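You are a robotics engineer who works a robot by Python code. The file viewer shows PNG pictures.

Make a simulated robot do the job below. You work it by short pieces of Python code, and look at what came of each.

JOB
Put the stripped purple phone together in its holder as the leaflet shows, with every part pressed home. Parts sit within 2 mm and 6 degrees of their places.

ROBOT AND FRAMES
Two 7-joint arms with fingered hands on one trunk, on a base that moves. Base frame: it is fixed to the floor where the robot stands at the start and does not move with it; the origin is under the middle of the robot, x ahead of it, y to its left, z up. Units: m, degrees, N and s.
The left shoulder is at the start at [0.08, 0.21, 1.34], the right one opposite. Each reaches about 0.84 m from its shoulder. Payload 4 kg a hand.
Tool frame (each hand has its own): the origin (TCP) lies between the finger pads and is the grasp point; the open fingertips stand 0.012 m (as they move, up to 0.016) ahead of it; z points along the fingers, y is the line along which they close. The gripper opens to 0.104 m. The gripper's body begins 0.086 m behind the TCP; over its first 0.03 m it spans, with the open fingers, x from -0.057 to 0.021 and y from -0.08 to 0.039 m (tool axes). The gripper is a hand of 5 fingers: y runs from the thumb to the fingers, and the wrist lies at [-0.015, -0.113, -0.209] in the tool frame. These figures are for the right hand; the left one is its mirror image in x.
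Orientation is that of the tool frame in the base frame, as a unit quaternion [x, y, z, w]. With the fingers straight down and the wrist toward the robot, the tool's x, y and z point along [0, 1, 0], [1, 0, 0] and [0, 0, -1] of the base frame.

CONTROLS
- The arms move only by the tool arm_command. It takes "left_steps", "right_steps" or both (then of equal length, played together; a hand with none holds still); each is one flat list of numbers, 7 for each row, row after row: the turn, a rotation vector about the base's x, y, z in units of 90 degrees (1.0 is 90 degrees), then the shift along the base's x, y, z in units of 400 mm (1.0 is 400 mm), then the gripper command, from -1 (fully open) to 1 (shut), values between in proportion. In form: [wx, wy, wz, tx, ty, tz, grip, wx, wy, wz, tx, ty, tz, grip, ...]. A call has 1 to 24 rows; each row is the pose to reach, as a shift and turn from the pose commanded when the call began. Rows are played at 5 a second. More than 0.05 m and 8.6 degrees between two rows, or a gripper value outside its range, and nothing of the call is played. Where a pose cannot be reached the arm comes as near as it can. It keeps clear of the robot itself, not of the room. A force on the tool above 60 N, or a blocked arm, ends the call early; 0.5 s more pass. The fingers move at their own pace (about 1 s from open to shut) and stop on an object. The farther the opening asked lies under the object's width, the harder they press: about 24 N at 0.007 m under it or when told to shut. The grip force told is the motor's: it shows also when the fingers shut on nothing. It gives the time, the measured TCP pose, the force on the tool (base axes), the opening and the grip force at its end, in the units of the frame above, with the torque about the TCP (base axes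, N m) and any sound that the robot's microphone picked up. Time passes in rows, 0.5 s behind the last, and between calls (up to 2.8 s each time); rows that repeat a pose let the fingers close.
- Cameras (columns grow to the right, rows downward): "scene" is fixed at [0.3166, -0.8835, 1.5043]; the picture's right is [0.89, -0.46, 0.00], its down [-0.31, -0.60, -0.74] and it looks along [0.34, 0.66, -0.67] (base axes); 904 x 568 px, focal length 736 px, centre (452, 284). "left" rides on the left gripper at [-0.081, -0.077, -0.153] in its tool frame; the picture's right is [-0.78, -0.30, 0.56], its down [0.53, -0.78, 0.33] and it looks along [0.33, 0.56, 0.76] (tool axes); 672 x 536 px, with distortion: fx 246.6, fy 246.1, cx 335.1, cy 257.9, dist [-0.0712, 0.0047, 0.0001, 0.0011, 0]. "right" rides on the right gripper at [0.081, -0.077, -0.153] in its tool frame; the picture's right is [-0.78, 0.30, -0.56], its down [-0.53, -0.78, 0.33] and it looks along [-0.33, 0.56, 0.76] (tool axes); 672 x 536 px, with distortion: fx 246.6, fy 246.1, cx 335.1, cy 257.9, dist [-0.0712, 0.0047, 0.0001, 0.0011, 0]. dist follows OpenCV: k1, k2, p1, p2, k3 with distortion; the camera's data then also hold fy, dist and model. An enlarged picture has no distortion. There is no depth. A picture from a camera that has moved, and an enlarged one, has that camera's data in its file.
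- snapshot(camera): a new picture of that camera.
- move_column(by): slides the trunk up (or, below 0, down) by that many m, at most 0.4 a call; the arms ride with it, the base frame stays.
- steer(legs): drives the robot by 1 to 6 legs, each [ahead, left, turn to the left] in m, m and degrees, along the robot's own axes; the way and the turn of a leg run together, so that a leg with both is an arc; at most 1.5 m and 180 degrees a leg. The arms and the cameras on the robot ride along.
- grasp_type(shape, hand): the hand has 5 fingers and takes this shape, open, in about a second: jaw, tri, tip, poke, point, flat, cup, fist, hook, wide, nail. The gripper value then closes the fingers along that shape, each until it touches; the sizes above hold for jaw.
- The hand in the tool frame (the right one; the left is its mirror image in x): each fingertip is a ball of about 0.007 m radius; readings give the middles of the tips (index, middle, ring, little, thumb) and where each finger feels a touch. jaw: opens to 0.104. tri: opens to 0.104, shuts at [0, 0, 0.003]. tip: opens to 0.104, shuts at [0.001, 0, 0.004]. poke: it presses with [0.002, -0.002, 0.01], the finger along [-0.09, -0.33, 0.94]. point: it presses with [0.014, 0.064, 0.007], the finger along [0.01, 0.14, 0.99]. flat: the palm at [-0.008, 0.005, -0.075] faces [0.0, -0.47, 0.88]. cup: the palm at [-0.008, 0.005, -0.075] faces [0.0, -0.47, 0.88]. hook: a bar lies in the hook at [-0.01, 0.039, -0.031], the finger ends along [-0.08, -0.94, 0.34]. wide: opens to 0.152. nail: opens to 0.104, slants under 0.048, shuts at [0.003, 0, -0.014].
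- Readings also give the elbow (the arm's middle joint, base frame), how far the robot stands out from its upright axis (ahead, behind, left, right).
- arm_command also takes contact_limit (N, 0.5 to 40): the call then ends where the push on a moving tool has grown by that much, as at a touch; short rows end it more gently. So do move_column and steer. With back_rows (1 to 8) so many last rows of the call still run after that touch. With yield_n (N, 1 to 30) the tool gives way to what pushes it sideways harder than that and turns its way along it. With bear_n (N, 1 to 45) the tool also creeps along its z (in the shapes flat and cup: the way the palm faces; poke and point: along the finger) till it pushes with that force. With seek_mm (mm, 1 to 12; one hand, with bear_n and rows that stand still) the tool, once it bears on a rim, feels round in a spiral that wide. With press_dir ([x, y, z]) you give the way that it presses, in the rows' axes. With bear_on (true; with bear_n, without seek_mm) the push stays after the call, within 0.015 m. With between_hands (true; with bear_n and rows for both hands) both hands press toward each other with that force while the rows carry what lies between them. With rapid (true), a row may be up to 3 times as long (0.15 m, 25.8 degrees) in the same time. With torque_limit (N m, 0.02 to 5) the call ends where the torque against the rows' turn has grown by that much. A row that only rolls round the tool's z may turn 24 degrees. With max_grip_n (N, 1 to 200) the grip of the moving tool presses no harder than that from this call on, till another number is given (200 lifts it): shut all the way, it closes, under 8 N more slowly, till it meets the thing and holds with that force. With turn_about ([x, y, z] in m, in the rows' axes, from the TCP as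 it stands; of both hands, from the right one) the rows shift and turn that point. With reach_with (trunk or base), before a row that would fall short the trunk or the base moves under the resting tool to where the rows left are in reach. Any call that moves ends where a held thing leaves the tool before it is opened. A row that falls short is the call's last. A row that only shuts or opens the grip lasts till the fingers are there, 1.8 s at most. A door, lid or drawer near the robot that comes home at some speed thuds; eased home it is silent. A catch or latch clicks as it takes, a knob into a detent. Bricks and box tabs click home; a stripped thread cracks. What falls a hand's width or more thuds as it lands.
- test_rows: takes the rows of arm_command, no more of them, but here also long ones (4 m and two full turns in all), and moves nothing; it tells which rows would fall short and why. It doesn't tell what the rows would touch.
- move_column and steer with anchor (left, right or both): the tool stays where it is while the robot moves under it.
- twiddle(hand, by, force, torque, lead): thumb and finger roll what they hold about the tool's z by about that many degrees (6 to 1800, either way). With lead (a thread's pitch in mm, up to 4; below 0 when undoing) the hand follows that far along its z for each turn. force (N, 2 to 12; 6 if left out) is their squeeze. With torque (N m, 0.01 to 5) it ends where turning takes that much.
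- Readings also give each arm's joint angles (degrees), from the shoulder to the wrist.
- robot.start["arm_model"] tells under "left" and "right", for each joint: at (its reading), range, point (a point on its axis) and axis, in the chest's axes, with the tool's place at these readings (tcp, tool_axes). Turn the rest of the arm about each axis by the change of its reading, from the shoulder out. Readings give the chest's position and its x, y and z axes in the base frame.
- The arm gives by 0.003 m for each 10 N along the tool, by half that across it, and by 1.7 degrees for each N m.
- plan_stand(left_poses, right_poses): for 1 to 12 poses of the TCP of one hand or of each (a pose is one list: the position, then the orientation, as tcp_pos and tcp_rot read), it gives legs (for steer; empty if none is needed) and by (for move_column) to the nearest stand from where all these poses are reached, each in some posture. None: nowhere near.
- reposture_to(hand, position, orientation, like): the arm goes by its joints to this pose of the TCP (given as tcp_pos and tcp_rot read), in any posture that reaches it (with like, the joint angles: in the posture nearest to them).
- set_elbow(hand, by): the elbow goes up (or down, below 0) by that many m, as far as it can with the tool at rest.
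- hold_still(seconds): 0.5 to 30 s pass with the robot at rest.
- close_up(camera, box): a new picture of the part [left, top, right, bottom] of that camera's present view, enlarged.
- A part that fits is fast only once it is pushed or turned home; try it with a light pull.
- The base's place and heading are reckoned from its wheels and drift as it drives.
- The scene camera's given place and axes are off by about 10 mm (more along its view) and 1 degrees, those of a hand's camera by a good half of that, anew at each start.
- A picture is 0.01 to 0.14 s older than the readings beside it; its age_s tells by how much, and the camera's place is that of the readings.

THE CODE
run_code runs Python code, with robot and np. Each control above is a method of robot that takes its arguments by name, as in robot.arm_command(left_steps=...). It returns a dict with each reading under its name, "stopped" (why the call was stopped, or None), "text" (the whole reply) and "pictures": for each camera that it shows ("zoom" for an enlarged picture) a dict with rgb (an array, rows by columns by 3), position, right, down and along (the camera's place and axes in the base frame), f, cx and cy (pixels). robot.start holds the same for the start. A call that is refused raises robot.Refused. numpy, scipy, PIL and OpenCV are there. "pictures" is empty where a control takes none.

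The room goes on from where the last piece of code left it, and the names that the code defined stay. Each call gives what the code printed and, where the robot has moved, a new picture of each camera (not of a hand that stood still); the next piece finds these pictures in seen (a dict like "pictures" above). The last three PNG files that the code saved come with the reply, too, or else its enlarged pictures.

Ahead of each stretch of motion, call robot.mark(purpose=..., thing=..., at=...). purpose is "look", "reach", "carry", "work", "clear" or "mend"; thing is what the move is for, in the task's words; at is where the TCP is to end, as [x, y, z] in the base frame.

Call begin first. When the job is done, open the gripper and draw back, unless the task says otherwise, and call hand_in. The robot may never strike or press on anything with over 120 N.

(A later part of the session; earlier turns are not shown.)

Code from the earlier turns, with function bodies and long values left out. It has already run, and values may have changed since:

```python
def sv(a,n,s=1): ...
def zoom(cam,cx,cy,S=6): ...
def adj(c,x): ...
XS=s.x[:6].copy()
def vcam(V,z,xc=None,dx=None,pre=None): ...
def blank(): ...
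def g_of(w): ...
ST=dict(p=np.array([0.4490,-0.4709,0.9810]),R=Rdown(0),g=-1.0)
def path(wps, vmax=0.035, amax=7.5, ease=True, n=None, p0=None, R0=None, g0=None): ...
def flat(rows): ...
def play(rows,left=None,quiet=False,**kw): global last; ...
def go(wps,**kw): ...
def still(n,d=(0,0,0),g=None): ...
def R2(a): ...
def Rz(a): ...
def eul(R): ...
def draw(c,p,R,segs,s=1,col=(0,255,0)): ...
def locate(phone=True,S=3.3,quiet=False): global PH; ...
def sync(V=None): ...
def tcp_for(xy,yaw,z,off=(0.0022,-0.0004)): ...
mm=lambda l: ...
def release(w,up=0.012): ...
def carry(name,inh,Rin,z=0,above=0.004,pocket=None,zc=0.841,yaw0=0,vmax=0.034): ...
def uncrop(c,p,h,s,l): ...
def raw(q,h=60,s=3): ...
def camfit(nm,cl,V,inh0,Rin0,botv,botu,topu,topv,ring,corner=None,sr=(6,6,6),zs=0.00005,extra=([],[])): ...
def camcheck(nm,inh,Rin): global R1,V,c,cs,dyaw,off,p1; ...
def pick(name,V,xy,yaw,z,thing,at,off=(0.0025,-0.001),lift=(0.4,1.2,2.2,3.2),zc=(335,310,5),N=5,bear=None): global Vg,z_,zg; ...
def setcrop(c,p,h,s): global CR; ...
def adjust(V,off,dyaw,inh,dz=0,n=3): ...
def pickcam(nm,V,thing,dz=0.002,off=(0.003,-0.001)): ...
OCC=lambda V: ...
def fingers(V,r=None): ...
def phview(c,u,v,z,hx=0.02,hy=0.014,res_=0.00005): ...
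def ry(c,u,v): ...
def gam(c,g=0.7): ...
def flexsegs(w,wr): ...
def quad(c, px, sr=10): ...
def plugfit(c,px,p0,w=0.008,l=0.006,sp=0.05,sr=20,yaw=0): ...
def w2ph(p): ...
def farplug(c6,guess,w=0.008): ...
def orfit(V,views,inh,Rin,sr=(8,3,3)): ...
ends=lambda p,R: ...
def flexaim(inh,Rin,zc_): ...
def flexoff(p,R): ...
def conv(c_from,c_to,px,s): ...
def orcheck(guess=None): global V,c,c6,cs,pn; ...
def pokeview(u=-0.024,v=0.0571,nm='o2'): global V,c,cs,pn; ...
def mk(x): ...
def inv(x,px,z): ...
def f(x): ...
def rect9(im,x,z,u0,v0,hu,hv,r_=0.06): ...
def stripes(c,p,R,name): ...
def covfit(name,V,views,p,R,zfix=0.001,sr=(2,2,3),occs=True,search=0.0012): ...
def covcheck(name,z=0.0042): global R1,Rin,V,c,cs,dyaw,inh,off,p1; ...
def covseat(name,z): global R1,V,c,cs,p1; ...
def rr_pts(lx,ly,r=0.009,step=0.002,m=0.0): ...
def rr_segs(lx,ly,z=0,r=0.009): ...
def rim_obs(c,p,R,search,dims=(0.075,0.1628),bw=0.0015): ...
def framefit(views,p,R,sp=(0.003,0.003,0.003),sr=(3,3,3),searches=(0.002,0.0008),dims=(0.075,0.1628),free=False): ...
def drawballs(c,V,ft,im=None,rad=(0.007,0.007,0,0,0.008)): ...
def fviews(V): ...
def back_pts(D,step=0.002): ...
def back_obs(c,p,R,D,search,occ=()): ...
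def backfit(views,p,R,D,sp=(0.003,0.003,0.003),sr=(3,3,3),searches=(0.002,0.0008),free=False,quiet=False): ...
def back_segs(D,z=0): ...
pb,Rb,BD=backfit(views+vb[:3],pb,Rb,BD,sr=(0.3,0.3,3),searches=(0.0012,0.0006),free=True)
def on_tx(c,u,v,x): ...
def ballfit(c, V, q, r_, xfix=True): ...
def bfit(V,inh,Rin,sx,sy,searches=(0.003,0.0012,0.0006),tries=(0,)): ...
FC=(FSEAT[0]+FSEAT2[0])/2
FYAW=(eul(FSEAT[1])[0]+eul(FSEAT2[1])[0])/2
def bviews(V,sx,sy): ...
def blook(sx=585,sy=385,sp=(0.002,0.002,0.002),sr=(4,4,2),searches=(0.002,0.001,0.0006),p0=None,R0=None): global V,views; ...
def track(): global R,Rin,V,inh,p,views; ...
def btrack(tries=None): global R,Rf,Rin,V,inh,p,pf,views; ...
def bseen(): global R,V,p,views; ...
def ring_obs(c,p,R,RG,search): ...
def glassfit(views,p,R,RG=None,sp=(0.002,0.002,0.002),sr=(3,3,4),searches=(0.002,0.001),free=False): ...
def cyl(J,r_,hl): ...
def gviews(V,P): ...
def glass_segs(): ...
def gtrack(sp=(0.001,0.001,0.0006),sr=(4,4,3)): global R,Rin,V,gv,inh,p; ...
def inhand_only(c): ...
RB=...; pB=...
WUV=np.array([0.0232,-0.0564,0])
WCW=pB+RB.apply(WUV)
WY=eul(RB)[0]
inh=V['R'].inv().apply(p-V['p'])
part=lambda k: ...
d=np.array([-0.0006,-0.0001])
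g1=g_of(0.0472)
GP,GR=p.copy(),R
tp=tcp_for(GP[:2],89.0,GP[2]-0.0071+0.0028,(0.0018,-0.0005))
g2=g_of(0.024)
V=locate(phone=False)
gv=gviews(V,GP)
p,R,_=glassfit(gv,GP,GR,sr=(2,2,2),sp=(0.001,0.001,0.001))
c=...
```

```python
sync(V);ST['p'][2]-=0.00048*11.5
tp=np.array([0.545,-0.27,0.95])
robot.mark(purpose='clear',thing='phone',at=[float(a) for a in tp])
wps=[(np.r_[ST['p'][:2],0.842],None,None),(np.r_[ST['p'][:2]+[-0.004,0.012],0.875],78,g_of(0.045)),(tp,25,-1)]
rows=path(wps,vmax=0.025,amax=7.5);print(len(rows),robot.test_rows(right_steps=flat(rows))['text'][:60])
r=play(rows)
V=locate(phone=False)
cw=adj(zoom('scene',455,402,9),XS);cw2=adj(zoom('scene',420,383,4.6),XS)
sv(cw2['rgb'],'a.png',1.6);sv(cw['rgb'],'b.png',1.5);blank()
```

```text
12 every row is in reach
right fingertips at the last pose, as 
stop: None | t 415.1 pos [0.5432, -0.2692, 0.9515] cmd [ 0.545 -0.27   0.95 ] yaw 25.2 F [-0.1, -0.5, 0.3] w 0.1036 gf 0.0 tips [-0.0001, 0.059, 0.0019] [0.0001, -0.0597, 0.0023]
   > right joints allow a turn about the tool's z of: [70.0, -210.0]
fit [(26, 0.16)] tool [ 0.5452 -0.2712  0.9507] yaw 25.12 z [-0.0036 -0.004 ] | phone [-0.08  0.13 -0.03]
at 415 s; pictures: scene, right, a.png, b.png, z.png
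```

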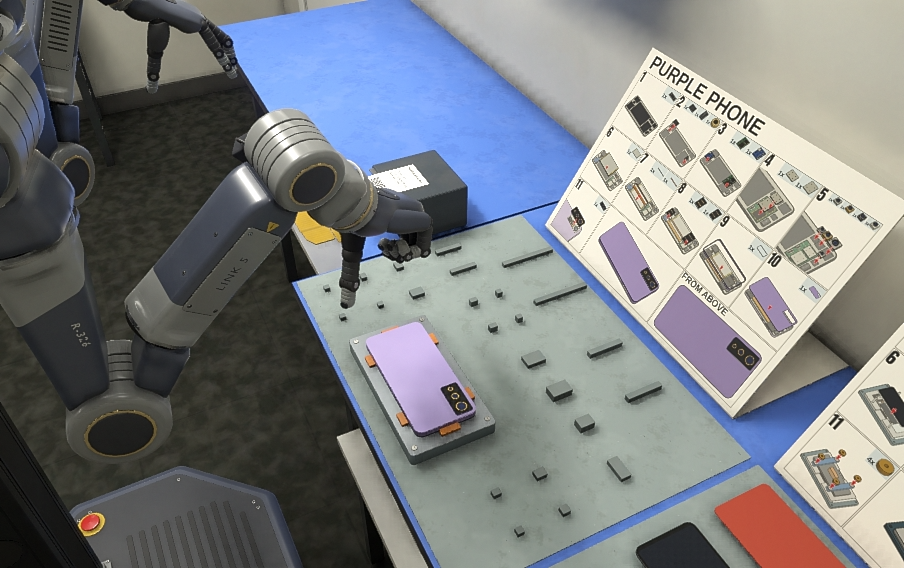

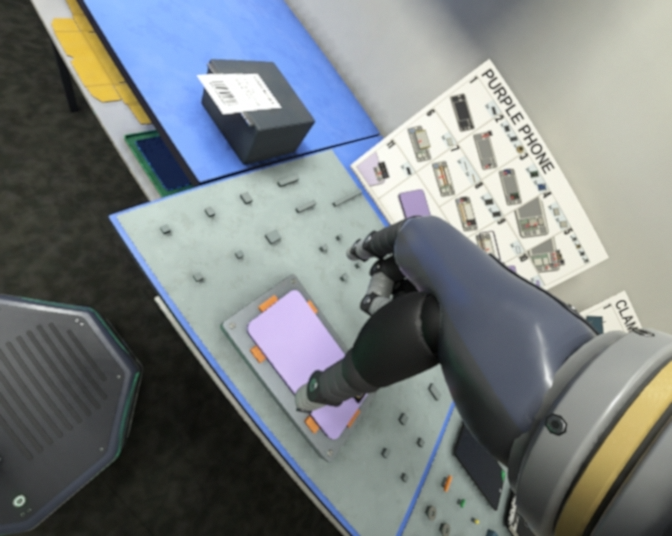

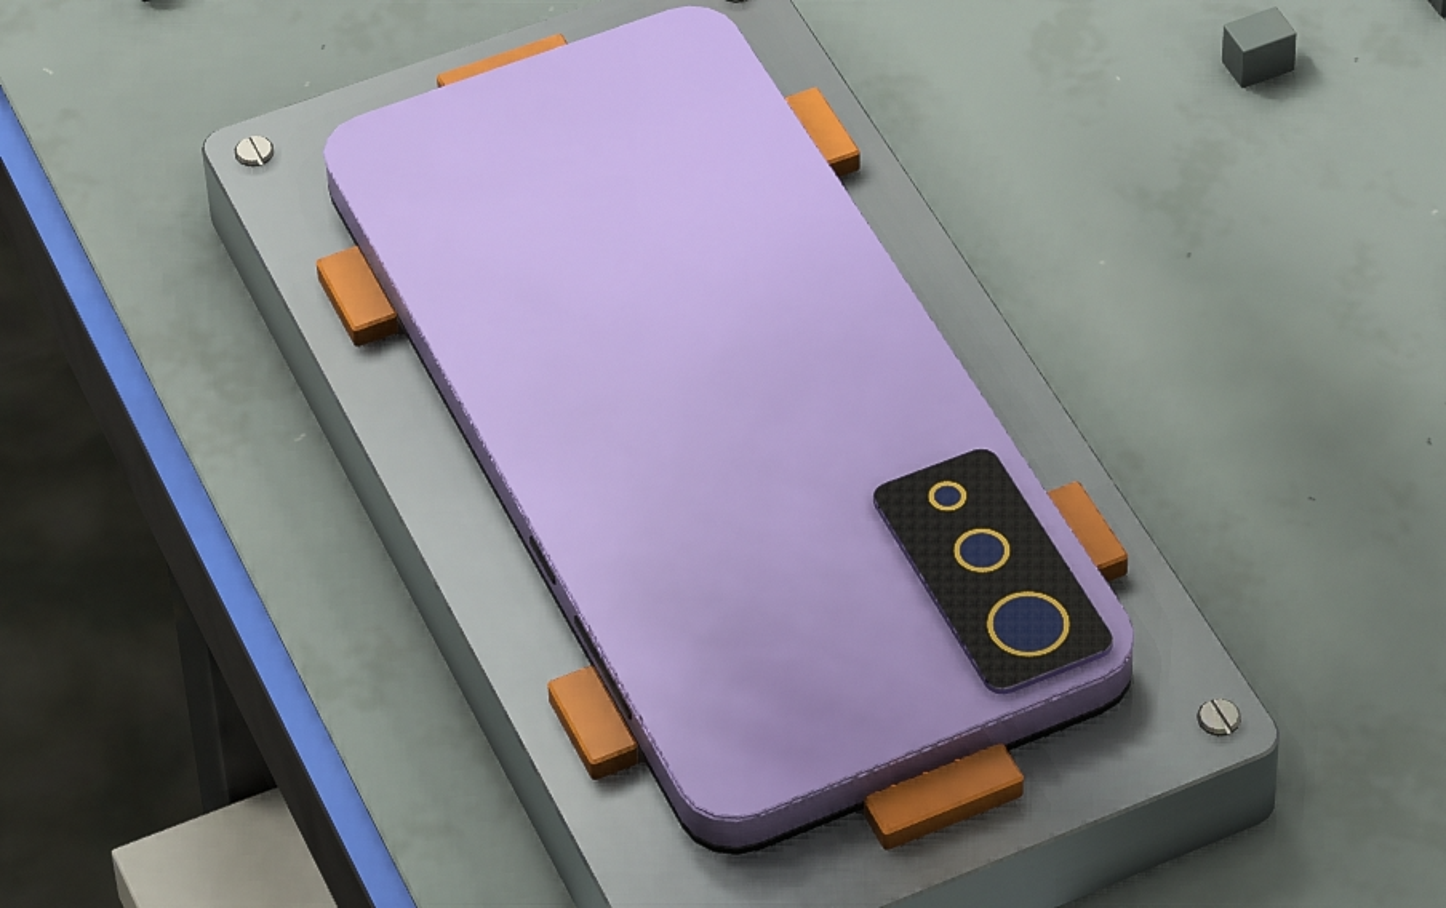

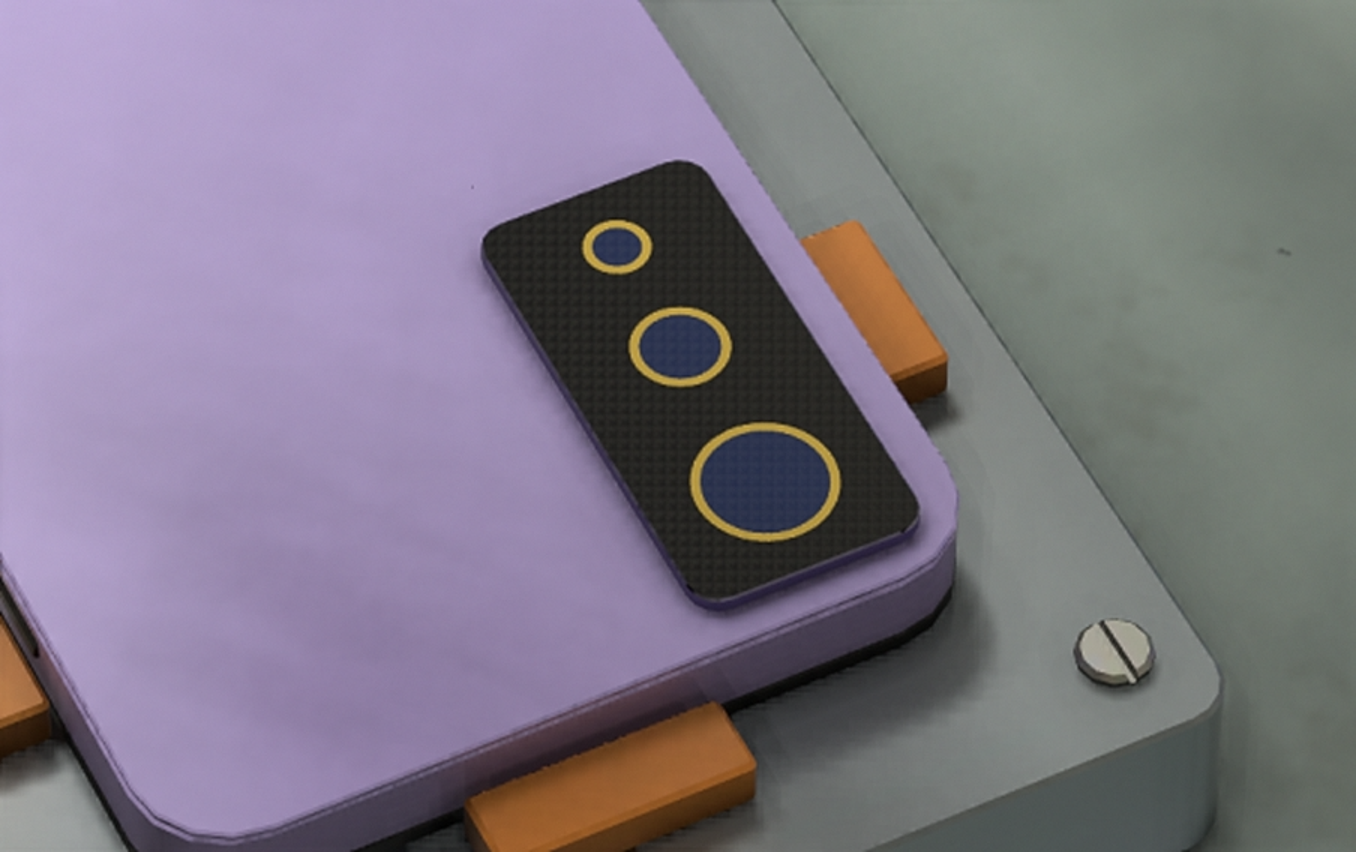

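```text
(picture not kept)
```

```python
ch2=vcam(V,zoom('right',305,365,3.5))
pB,RB,_=backfit([cw,cw2,ch2],pB,RB,BD,searches=(0.001,0.0006),sr=(0.5,0.5,1),sp=(0.001,0.001,0.0003))
print('back vs frame',np.round((pB-FC)*1000,2),round(eul(RB)[0]-FYAW,2))
p,R,_=glassfit([cw],np.r_[GP[:2],pB[2]+0.0017],Rz(-1.4),sr=(0.01,0.01,2),sp=(0.002,0.002,0.000002))
print('glass in back',np.round((RB.inv().apply(p-pB)-WUV)*1000,2),round(eul(R)[0]-eul(RB)[0],2))
now=robot.snapshot(camera='scene')['pictures']['scene']['rgb'];st=robot.start['pictures']['scene']['rgb']
sv(np.vstack([st,now]),'a.png',1.3);blank()
```

```text
back [(65, 0.77), (194, 0.58), (157, 0.6)] D [ 77.07 164.93  13.78  32.7  -77.87 -34.96] [ 0.5565 -0.3296  0.8306] [-0.96  0.38 -0.02]
back vs frame [ 0.1  -0.09  1.13] 0.25
glass [(113, 0.09)] [ 0.5786 -0.3862  0.8323] [-1.51 -0.    0.  ] 
glass in back [-0.18  0.17  1.83] -0.55
at 415 s; pictures: a.png, z.png
```

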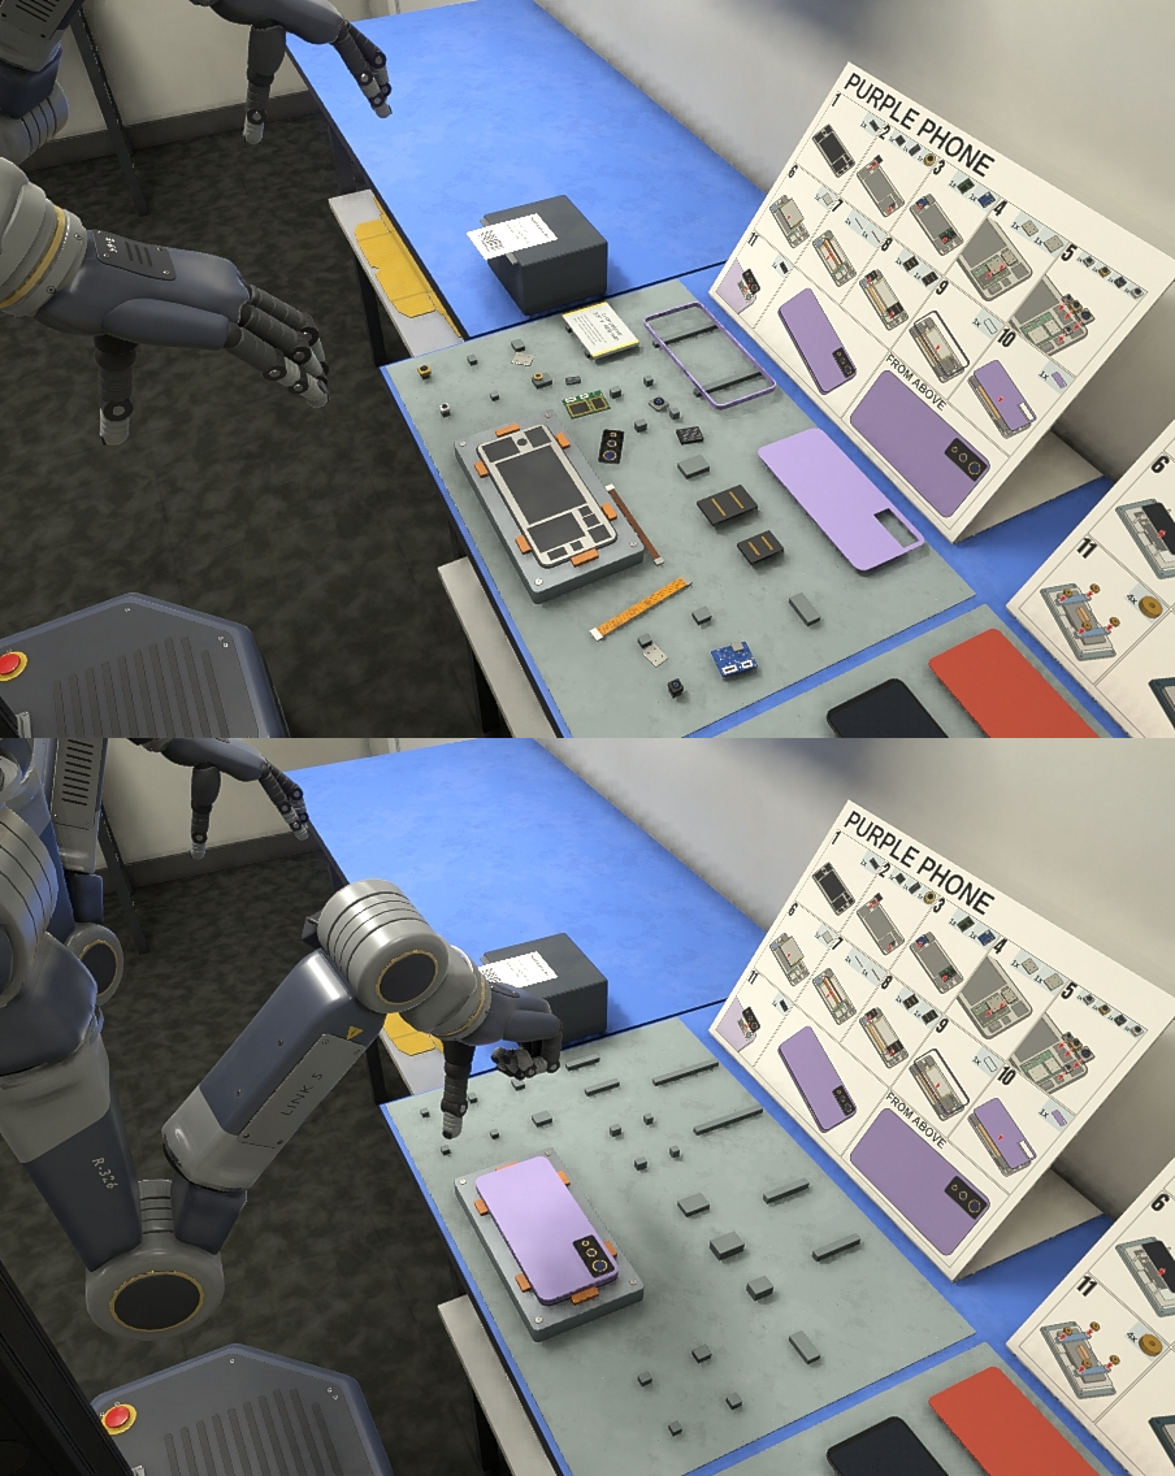

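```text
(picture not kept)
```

Request:
hand_in()

```text
Handed in.
```

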